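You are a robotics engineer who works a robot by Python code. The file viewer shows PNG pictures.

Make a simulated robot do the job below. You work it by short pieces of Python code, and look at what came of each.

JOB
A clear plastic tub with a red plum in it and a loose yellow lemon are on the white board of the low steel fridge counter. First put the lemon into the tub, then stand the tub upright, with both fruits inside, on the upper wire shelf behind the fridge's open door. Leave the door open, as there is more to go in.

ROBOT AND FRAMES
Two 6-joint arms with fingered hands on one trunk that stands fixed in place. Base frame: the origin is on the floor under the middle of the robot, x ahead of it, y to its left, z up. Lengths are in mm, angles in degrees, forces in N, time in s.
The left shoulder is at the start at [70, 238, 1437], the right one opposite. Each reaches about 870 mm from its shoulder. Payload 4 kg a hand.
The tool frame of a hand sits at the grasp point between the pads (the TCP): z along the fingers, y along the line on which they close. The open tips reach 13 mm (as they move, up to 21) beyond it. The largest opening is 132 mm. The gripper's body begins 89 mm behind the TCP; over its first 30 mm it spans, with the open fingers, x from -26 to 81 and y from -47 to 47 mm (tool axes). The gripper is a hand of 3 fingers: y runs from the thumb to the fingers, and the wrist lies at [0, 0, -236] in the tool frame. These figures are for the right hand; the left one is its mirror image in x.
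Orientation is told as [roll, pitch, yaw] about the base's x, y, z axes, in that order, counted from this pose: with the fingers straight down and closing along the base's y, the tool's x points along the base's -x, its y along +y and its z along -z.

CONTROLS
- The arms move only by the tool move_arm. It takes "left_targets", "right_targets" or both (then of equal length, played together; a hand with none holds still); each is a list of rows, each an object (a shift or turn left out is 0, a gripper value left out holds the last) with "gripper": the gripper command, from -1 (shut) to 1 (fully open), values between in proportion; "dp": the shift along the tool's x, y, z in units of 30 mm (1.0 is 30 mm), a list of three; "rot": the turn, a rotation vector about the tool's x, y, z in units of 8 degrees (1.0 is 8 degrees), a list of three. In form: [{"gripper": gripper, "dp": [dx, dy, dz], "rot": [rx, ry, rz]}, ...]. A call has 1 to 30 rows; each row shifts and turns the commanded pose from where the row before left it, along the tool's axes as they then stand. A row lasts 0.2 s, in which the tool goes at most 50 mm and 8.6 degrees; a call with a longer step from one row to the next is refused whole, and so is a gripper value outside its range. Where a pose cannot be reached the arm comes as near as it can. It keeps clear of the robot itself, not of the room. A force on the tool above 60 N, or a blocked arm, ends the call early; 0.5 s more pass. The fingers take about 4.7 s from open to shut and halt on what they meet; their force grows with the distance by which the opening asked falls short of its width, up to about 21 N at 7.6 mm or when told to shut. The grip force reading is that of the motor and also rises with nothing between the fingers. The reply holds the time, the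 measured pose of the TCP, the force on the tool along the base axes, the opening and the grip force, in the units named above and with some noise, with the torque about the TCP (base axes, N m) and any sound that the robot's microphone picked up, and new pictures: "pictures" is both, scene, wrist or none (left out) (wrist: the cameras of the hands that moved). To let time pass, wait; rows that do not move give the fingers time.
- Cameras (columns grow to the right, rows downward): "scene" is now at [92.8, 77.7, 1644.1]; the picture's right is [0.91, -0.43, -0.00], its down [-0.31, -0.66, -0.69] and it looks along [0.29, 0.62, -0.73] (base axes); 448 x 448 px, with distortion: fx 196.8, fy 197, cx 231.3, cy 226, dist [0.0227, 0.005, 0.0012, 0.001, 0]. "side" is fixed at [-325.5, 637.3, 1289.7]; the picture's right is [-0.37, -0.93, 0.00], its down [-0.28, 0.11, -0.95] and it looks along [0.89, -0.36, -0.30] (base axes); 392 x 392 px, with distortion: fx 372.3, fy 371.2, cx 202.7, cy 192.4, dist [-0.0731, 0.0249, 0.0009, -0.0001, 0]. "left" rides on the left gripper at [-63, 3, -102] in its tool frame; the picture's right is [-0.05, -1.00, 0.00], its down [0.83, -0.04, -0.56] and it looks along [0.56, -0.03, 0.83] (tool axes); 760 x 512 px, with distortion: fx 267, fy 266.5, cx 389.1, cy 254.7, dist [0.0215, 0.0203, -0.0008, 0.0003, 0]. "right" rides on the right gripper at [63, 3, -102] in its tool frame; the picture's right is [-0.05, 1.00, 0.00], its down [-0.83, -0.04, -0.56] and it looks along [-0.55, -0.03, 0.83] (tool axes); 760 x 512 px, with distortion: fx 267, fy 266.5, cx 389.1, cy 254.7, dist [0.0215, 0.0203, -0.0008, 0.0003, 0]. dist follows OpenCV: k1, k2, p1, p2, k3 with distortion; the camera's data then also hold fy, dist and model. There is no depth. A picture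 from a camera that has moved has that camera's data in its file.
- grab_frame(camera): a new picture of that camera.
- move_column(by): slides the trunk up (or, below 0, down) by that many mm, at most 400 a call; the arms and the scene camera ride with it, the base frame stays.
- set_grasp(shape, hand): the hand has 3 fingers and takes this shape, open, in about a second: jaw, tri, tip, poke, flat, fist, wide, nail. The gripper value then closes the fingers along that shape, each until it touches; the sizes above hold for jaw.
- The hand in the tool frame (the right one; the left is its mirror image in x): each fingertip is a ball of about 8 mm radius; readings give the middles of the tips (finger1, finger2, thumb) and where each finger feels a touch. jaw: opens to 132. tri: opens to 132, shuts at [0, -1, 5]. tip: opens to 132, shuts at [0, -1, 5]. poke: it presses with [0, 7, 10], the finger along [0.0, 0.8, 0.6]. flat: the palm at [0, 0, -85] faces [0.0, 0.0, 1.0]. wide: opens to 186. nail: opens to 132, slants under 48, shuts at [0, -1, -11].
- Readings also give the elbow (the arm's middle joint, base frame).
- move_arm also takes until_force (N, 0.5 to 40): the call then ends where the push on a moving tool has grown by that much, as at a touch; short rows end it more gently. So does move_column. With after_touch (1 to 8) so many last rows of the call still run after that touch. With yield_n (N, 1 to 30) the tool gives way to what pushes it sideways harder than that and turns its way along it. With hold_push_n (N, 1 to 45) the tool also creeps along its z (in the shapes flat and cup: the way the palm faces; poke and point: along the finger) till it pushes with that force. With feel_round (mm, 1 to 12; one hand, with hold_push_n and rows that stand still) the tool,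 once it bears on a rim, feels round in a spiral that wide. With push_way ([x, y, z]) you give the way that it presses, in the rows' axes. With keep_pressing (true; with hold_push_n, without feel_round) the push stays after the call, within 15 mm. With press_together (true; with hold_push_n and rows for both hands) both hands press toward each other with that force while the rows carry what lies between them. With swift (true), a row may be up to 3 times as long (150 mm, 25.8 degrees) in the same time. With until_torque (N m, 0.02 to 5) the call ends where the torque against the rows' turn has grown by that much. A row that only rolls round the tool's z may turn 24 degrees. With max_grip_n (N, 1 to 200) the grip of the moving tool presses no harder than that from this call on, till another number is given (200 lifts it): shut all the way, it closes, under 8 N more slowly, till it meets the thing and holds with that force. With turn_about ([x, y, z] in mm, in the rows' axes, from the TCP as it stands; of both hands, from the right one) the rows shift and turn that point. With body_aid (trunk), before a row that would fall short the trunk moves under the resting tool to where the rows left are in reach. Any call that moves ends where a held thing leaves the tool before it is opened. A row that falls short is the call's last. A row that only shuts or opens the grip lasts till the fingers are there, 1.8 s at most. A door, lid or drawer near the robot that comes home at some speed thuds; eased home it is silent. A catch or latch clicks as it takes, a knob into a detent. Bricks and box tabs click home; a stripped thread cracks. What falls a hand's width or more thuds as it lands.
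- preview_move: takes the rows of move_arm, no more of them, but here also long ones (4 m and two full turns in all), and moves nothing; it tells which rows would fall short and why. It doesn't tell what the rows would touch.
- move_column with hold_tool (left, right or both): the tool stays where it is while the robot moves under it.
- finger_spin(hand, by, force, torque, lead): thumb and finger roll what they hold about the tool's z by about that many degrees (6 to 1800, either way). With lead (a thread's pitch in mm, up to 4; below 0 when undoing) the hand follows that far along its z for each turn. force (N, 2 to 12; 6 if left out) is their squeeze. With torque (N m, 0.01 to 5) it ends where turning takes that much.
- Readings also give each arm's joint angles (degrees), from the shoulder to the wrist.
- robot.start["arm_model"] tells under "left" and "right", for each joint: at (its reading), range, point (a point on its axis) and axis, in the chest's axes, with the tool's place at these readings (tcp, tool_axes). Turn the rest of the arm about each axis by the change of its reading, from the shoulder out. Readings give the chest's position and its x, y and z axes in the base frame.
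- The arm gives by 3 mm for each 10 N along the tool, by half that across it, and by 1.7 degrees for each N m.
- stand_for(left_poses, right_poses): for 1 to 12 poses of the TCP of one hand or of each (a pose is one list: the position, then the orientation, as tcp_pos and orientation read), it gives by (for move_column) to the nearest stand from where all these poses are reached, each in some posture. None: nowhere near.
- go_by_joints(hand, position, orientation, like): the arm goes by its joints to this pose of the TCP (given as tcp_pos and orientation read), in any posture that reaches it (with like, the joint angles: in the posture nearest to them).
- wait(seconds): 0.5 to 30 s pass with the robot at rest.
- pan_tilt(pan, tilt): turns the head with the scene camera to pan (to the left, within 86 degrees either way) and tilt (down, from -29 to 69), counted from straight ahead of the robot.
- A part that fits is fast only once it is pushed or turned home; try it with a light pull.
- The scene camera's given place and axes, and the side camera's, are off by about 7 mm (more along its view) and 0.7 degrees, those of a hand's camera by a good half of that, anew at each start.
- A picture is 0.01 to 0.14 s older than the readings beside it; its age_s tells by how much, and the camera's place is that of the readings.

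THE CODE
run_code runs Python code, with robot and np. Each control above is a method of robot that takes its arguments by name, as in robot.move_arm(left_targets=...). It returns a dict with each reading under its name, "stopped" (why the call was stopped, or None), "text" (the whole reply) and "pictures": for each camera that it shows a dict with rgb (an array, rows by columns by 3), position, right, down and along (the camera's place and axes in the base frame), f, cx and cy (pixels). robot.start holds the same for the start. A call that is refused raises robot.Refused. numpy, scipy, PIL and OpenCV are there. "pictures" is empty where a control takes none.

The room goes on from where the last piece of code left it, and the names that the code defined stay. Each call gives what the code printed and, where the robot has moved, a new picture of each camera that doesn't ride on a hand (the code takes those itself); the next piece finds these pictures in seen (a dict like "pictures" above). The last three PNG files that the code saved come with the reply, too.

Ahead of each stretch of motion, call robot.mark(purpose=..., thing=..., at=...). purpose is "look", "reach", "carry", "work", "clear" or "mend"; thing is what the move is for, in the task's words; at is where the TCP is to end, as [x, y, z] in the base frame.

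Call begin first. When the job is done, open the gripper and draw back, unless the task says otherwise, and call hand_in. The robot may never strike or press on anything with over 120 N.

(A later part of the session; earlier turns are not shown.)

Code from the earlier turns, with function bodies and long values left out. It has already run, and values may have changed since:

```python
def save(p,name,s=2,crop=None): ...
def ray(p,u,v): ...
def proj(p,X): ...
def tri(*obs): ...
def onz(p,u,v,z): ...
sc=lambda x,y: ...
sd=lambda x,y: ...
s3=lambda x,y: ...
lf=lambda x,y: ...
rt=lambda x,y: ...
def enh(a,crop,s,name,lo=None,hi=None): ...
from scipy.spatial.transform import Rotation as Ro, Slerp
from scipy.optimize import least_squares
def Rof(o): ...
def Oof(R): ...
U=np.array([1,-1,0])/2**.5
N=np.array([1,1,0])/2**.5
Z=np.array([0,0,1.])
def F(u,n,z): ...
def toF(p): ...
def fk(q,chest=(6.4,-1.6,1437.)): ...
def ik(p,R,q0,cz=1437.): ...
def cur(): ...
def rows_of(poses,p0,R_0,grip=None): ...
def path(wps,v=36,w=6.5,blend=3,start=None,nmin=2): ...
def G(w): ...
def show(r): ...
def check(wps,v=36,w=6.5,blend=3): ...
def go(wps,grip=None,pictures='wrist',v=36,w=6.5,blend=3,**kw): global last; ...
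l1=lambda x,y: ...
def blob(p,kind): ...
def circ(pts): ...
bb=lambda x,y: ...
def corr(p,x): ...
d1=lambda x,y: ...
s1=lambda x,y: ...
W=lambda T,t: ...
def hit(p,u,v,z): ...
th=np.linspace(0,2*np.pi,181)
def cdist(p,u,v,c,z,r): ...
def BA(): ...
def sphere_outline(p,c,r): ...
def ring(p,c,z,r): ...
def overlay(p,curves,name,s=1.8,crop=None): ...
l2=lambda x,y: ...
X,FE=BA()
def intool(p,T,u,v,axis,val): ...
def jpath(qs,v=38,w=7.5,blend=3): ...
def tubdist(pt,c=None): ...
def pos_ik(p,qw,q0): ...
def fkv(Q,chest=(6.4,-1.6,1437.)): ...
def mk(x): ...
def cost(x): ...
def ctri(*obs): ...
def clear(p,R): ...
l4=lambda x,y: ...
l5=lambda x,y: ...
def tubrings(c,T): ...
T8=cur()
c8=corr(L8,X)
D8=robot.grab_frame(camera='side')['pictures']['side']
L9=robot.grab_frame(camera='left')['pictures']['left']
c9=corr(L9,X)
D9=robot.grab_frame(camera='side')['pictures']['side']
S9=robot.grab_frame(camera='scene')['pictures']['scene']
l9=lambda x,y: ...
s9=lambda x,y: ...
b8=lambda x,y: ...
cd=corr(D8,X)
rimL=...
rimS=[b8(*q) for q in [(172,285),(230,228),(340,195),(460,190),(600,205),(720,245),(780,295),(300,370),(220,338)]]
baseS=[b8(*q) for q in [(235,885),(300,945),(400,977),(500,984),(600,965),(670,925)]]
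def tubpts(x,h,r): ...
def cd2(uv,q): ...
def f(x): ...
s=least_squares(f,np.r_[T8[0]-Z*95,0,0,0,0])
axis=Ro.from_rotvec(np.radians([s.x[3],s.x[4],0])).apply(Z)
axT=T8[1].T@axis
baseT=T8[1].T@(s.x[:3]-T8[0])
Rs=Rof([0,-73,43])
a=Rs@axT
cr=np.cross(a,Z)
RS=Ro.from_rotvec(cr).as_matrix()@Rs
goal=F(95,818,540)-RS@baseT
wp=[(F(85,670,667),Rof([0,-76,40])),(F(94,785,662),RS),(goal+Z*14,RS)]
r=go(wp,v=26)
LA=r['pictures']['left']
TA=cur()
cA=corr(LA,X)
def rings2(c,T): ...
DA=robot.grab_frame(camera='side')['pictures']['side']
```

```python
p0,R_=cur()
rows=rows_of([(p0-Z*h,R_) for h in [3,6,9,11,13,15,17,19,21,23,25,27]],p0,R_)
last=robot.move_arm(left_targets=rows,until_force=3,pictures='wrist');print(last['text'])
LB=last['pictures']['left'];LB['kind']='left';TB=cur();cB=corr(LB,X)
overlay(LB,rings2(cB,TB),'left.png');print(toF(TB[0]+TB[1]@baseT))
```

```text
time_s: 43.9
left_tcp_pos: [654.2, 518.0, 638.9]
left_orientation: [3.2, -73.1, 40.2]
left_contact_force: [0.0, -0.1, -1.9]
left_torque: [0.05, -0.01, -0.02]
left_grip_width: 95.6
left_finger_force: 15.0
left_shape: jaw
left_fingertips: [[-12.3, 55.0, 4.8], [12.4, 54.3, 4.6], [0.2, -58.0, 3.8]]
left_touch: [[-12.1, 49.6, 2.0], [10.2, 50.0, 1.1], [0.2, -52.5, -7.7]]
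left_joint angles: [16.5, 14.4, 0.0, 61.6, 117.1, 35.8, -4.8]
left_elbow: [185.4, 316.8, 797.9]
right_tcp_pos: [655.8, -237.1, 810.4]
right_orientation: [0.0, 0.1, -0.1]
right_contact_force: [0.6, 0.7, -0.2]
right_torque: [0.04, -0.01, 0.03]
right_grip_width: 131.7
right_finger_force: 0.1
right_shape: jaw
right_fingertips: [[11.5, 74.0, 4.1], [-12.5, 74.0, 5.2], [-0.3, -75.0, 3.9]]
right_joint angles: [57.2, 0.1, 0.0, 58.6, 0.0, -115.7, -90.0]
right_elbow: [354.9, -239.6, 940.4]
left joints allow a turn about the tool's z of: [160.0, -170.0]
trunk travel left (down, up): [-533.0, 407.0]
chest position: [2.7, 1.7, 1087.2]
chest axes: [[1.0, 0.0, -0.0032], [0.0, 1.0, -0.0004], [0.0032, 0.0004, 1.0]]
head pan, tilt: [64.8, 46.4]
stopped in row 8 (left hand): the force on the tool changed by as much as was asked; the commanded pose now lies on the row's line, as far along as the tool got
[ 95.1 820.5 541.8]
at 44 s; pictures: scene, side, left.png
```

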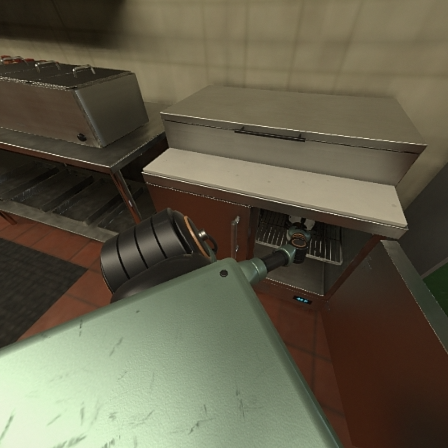

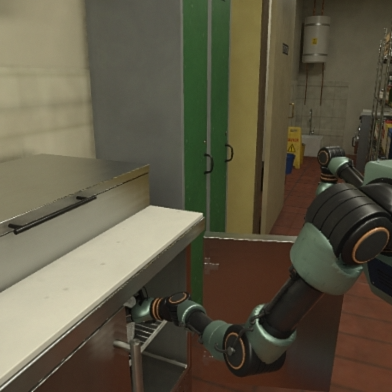

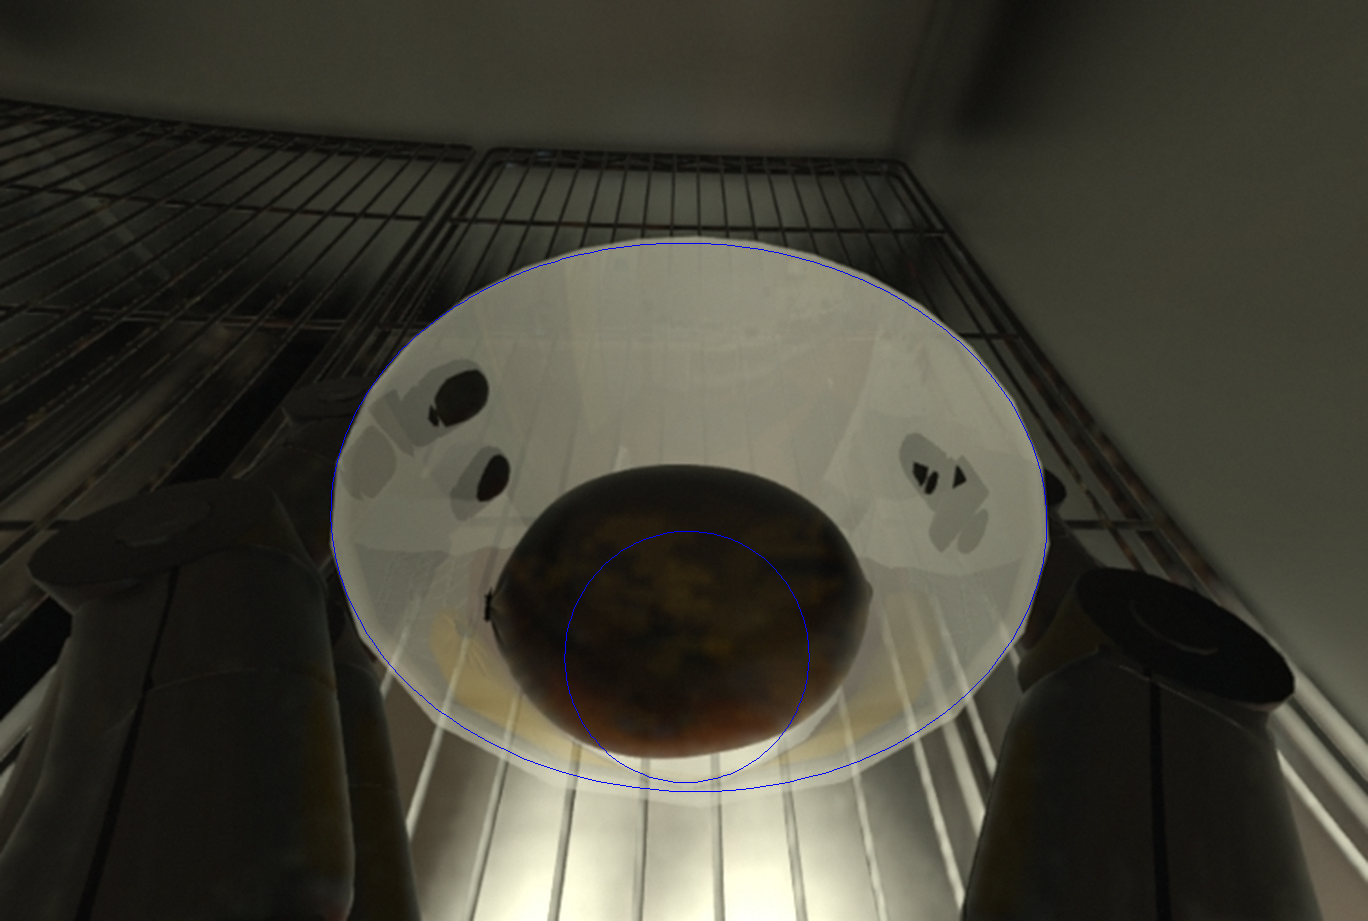

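```python
p0,R_=cur()
last=robot.move_arm(left_targets=rows_of([(p0-Z*1.0,R_)],p0,R_)+[{},{},{}]);show(last);print(last.get('left_mean force'))
if last['left_mean force'][2]>-1.2:
    robot.mark(purpose='clear',thing='tub',at=[float(v) for v in F(70,590,670)])
    last=robot.move_arm(left_targets=[{'gripper':1}],pictures='wrist');show(last);print(last.get('left_touch'))
LC=robot.grab_frame(camera='left')['pictures']['left'];LC['kind']='left'
overlay(LC,rings2(corr(LC,X),TB),'left.png')
```

```text
{'stopped': None, 'time_s': 44.7, 'left_tcp_pos': [654.2, 518.5, 638.8], 'left_orientation': [3.2, -73.1, 40.2], 'left_contact_force': [-0.1, -0.6, 0.3], 'left_torque': [0.09, -0.03, -0.03], 'left_grip_width': 95.6, 'left_finger_force': 14.7, 'left_joint angles': [16.5, 14.5, 0.0, 61.4, 117.0, 35.7, -4.6], 'left_elbow': [187.9, 317.8, 796.4], 'chest position': [2.6, 1.5, 1087.2]}
[-0.14, -0.69, 0.53]
{'stopped': None, 'time_s': 46.1, 'left_tcp_pos': [654.6, 519.1, 636.6], 'left_orientation': [3.1, -73.1, 40.1], 'left_contact_force': [0.3, -1.8, 0.6], 'left_torque': [0.0, -0.01, 0.0], 'left_grip_width': 131.4, 'left_finger_force': 0.0, 'left_joint angles': [16.6, 14.4, 0.0, 61.1, 116.8, 35.6, -4.4], 'left_elbow': [189.5, 314.8, 798.8], 'chest position': [2.6, 1.7, 1087.2]}
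None
at 46 s; pictures: scene, side, left.png
```

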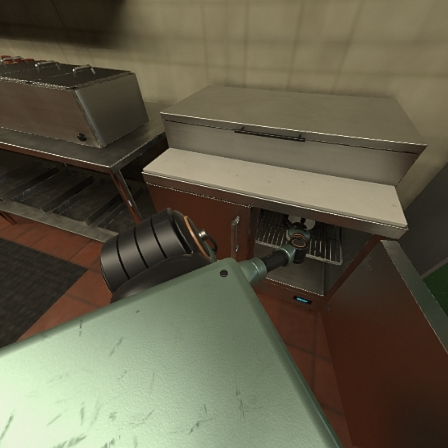

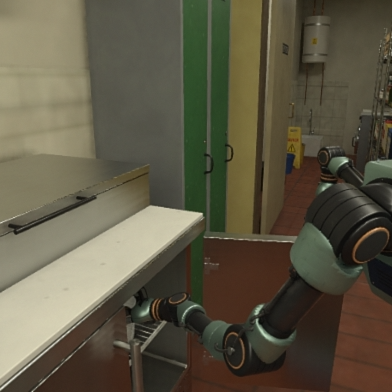

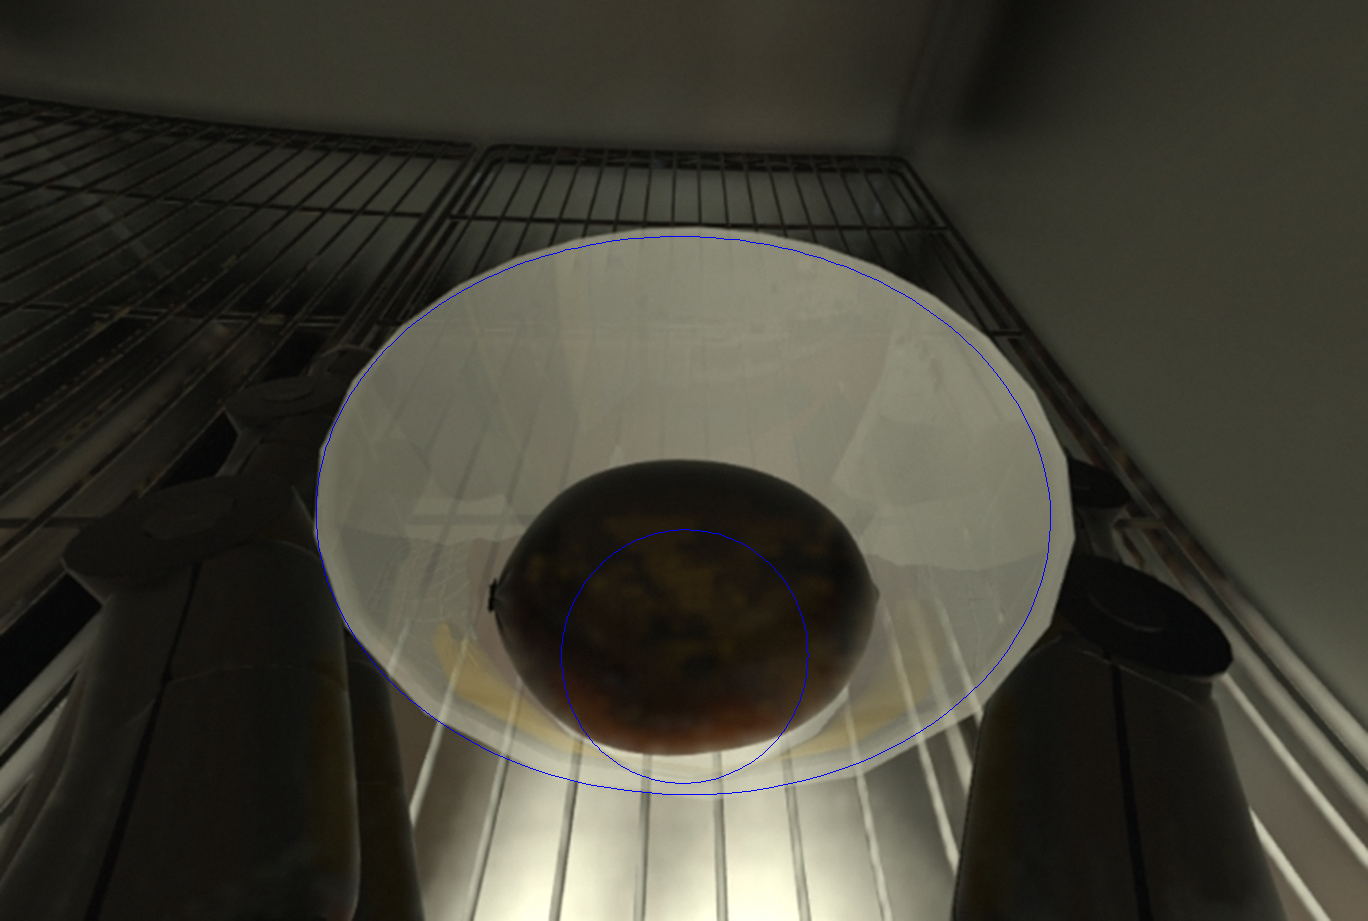

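```python
p0,R_=cur();h=R_[:,2].copy();h[2]=0;h/=np.linalg.norm(h)
wp=[(p0-h*110+Z*6,R_),(F(65,575,660),Rof([0,-77,37]))]
robot.mark(purpose='clear',thing='tub',at=[float(v) for v in wp[-1][0]])
r=go(wp,v=28)
LD=r['pictures']['left'];LD['kind']='left';cD=corr(LD,X)
b=TB[0]+TB[1]@baseT
LE=dict(LD);LE['rgb']=(255*(np.asarray(LD['rgb'])/255.)**.7)
overlay(LE,[(ring(cD,b,542+121.5,57.2),'blue'),(ring(cD,b,542,45),'blue')],'left.png')
save(robot.grab_frame(camera='scene')['pictures']['scene'],'scene_c.png',7,(230,180,400,330))
save(robot.grab_frame(camera='side')['pictures']['side'],'side.png',3)
```

```text
{'stopped': None, 'time_s': 49.6, 'left_tcp_pos': [453.0, 358.7, 659.1], 'left_orientation': [1.3, -77.0, 35.8], 'left_contact_force': [0.4, 0.3, -0.1], 'left_torque': [0.01, -0.01, 0.02], 'left_grip_width': 131.2, 'left_finger_force': 0.3, 'left_joint angles': [-25.6, -3.8, 0.0, 107.8, 97.8, 35.6, -4.8], 'left_elbow': [-43.2, 214.1, 786.6], 'chest position': [2.2, -0.5, 1086.8]}
  > left joints allow a turn about the tool's z of: [170.0, -170.0]
at 50 s; pictures: scene, side, left.png, scene_c.png, side.png
```

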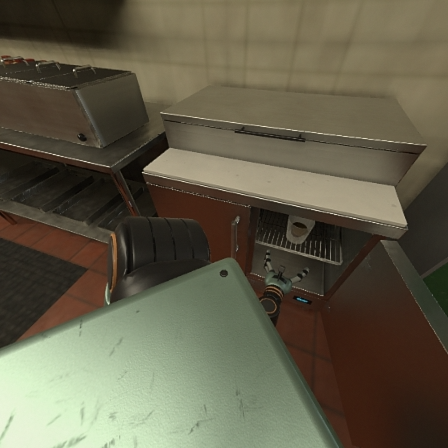

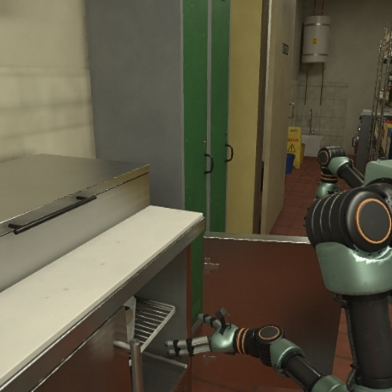

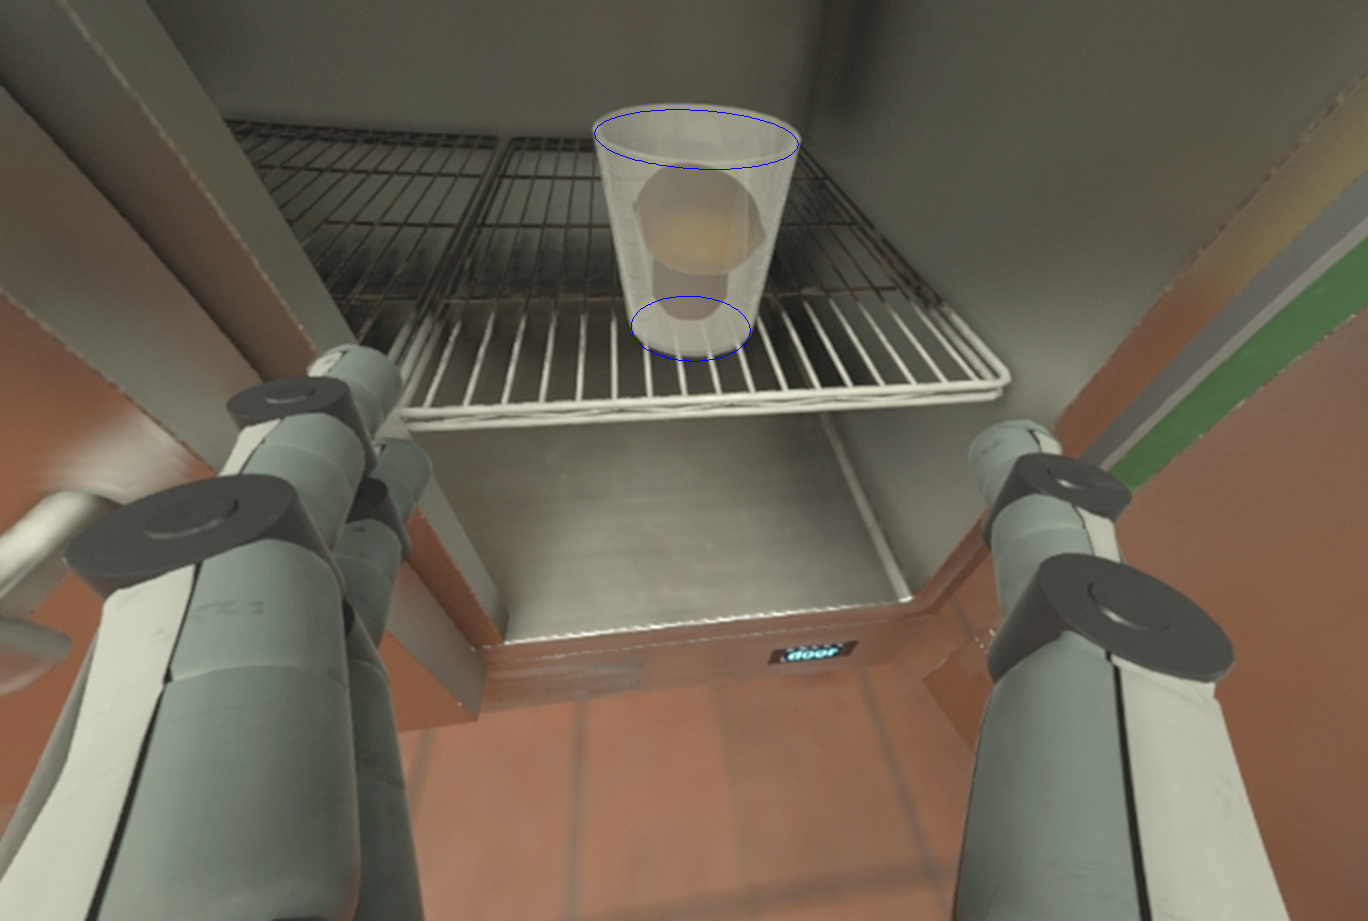

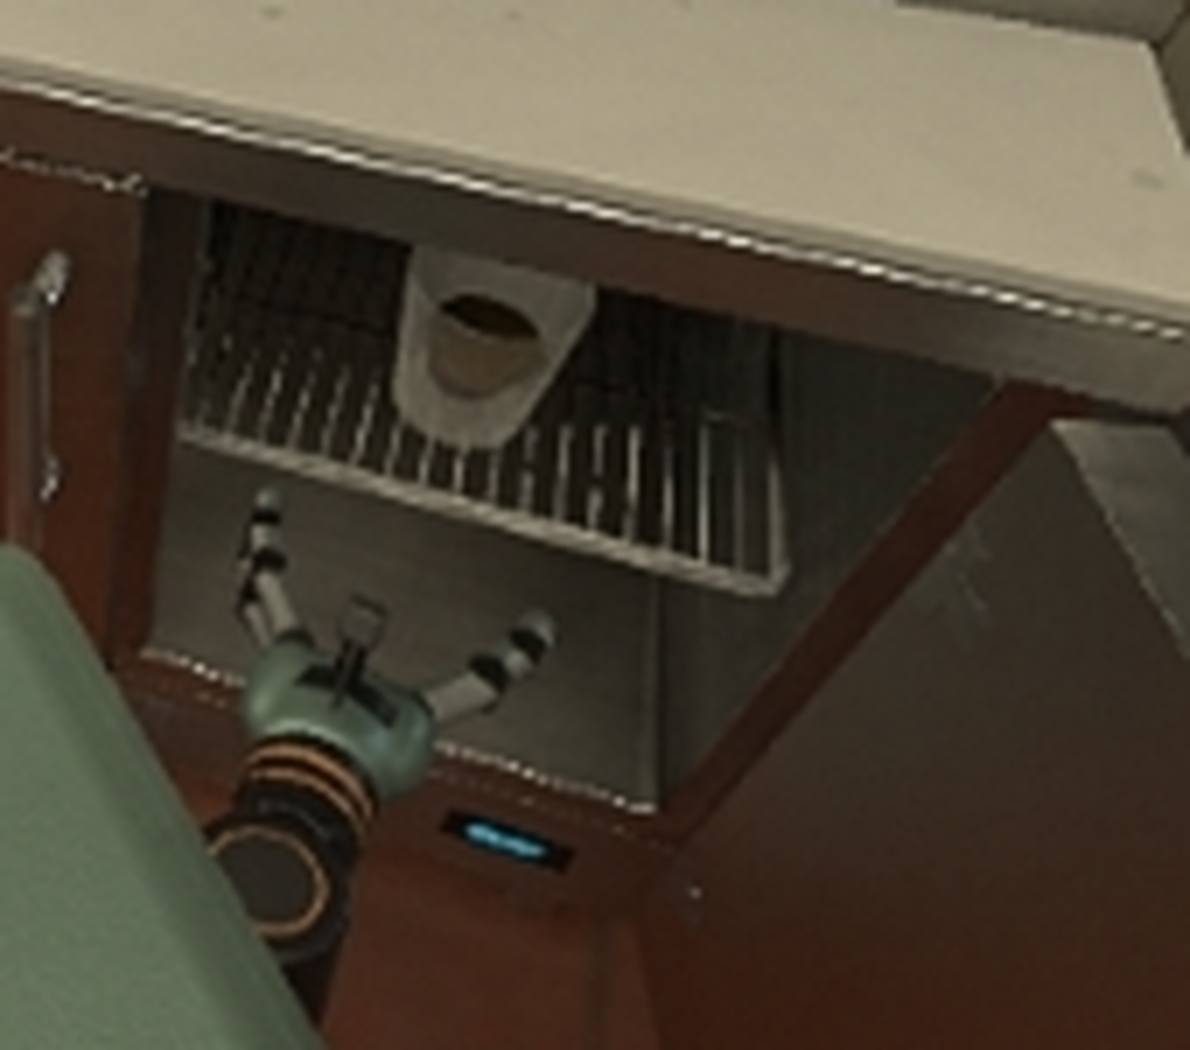

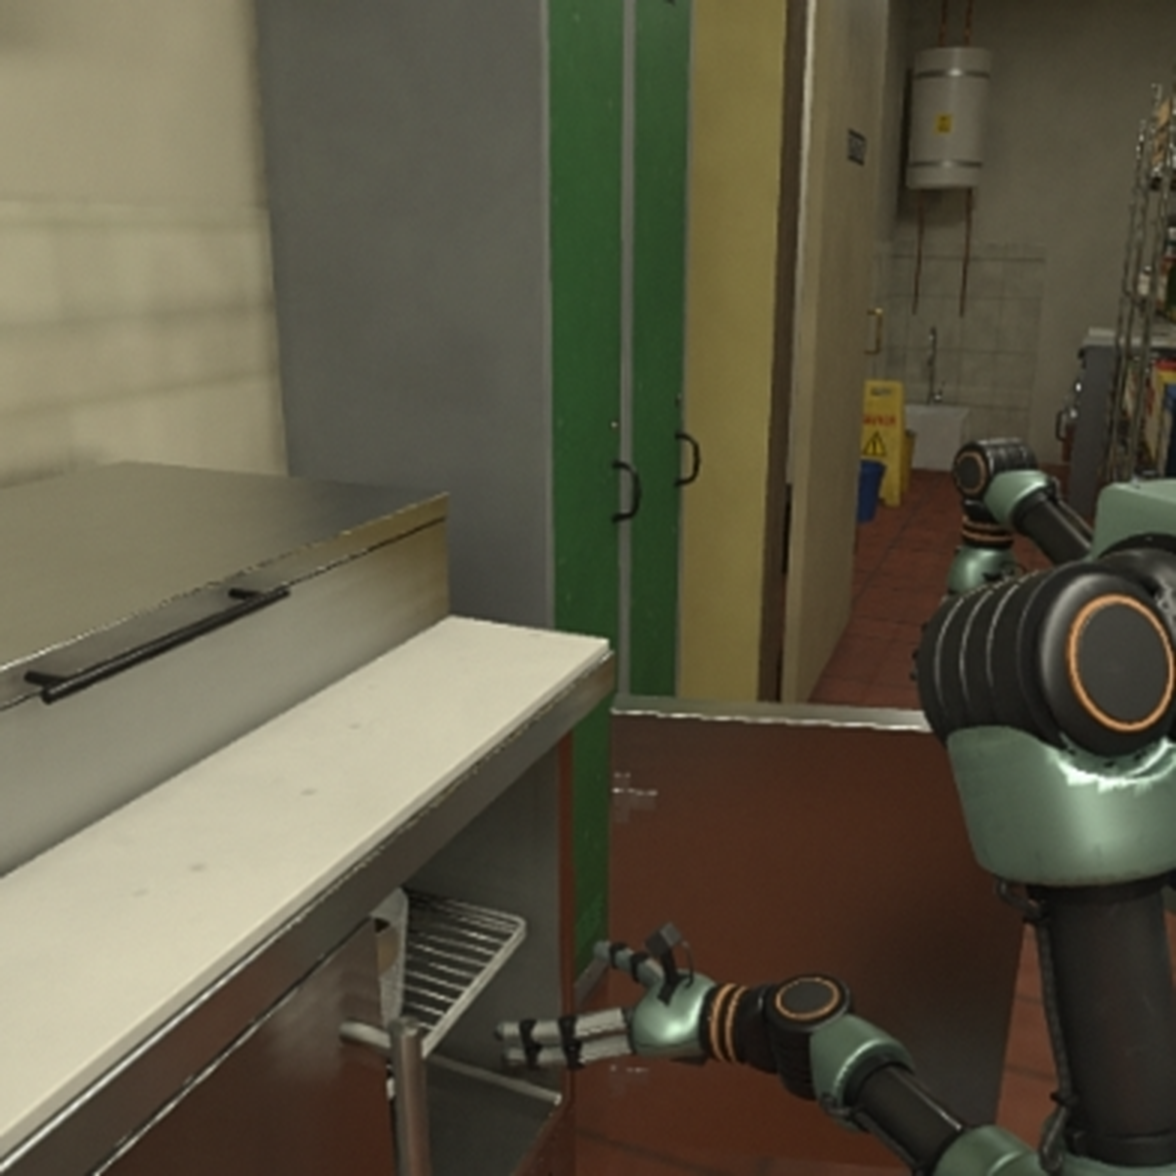

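Request:
hand_in()

```text
Handed in.
```

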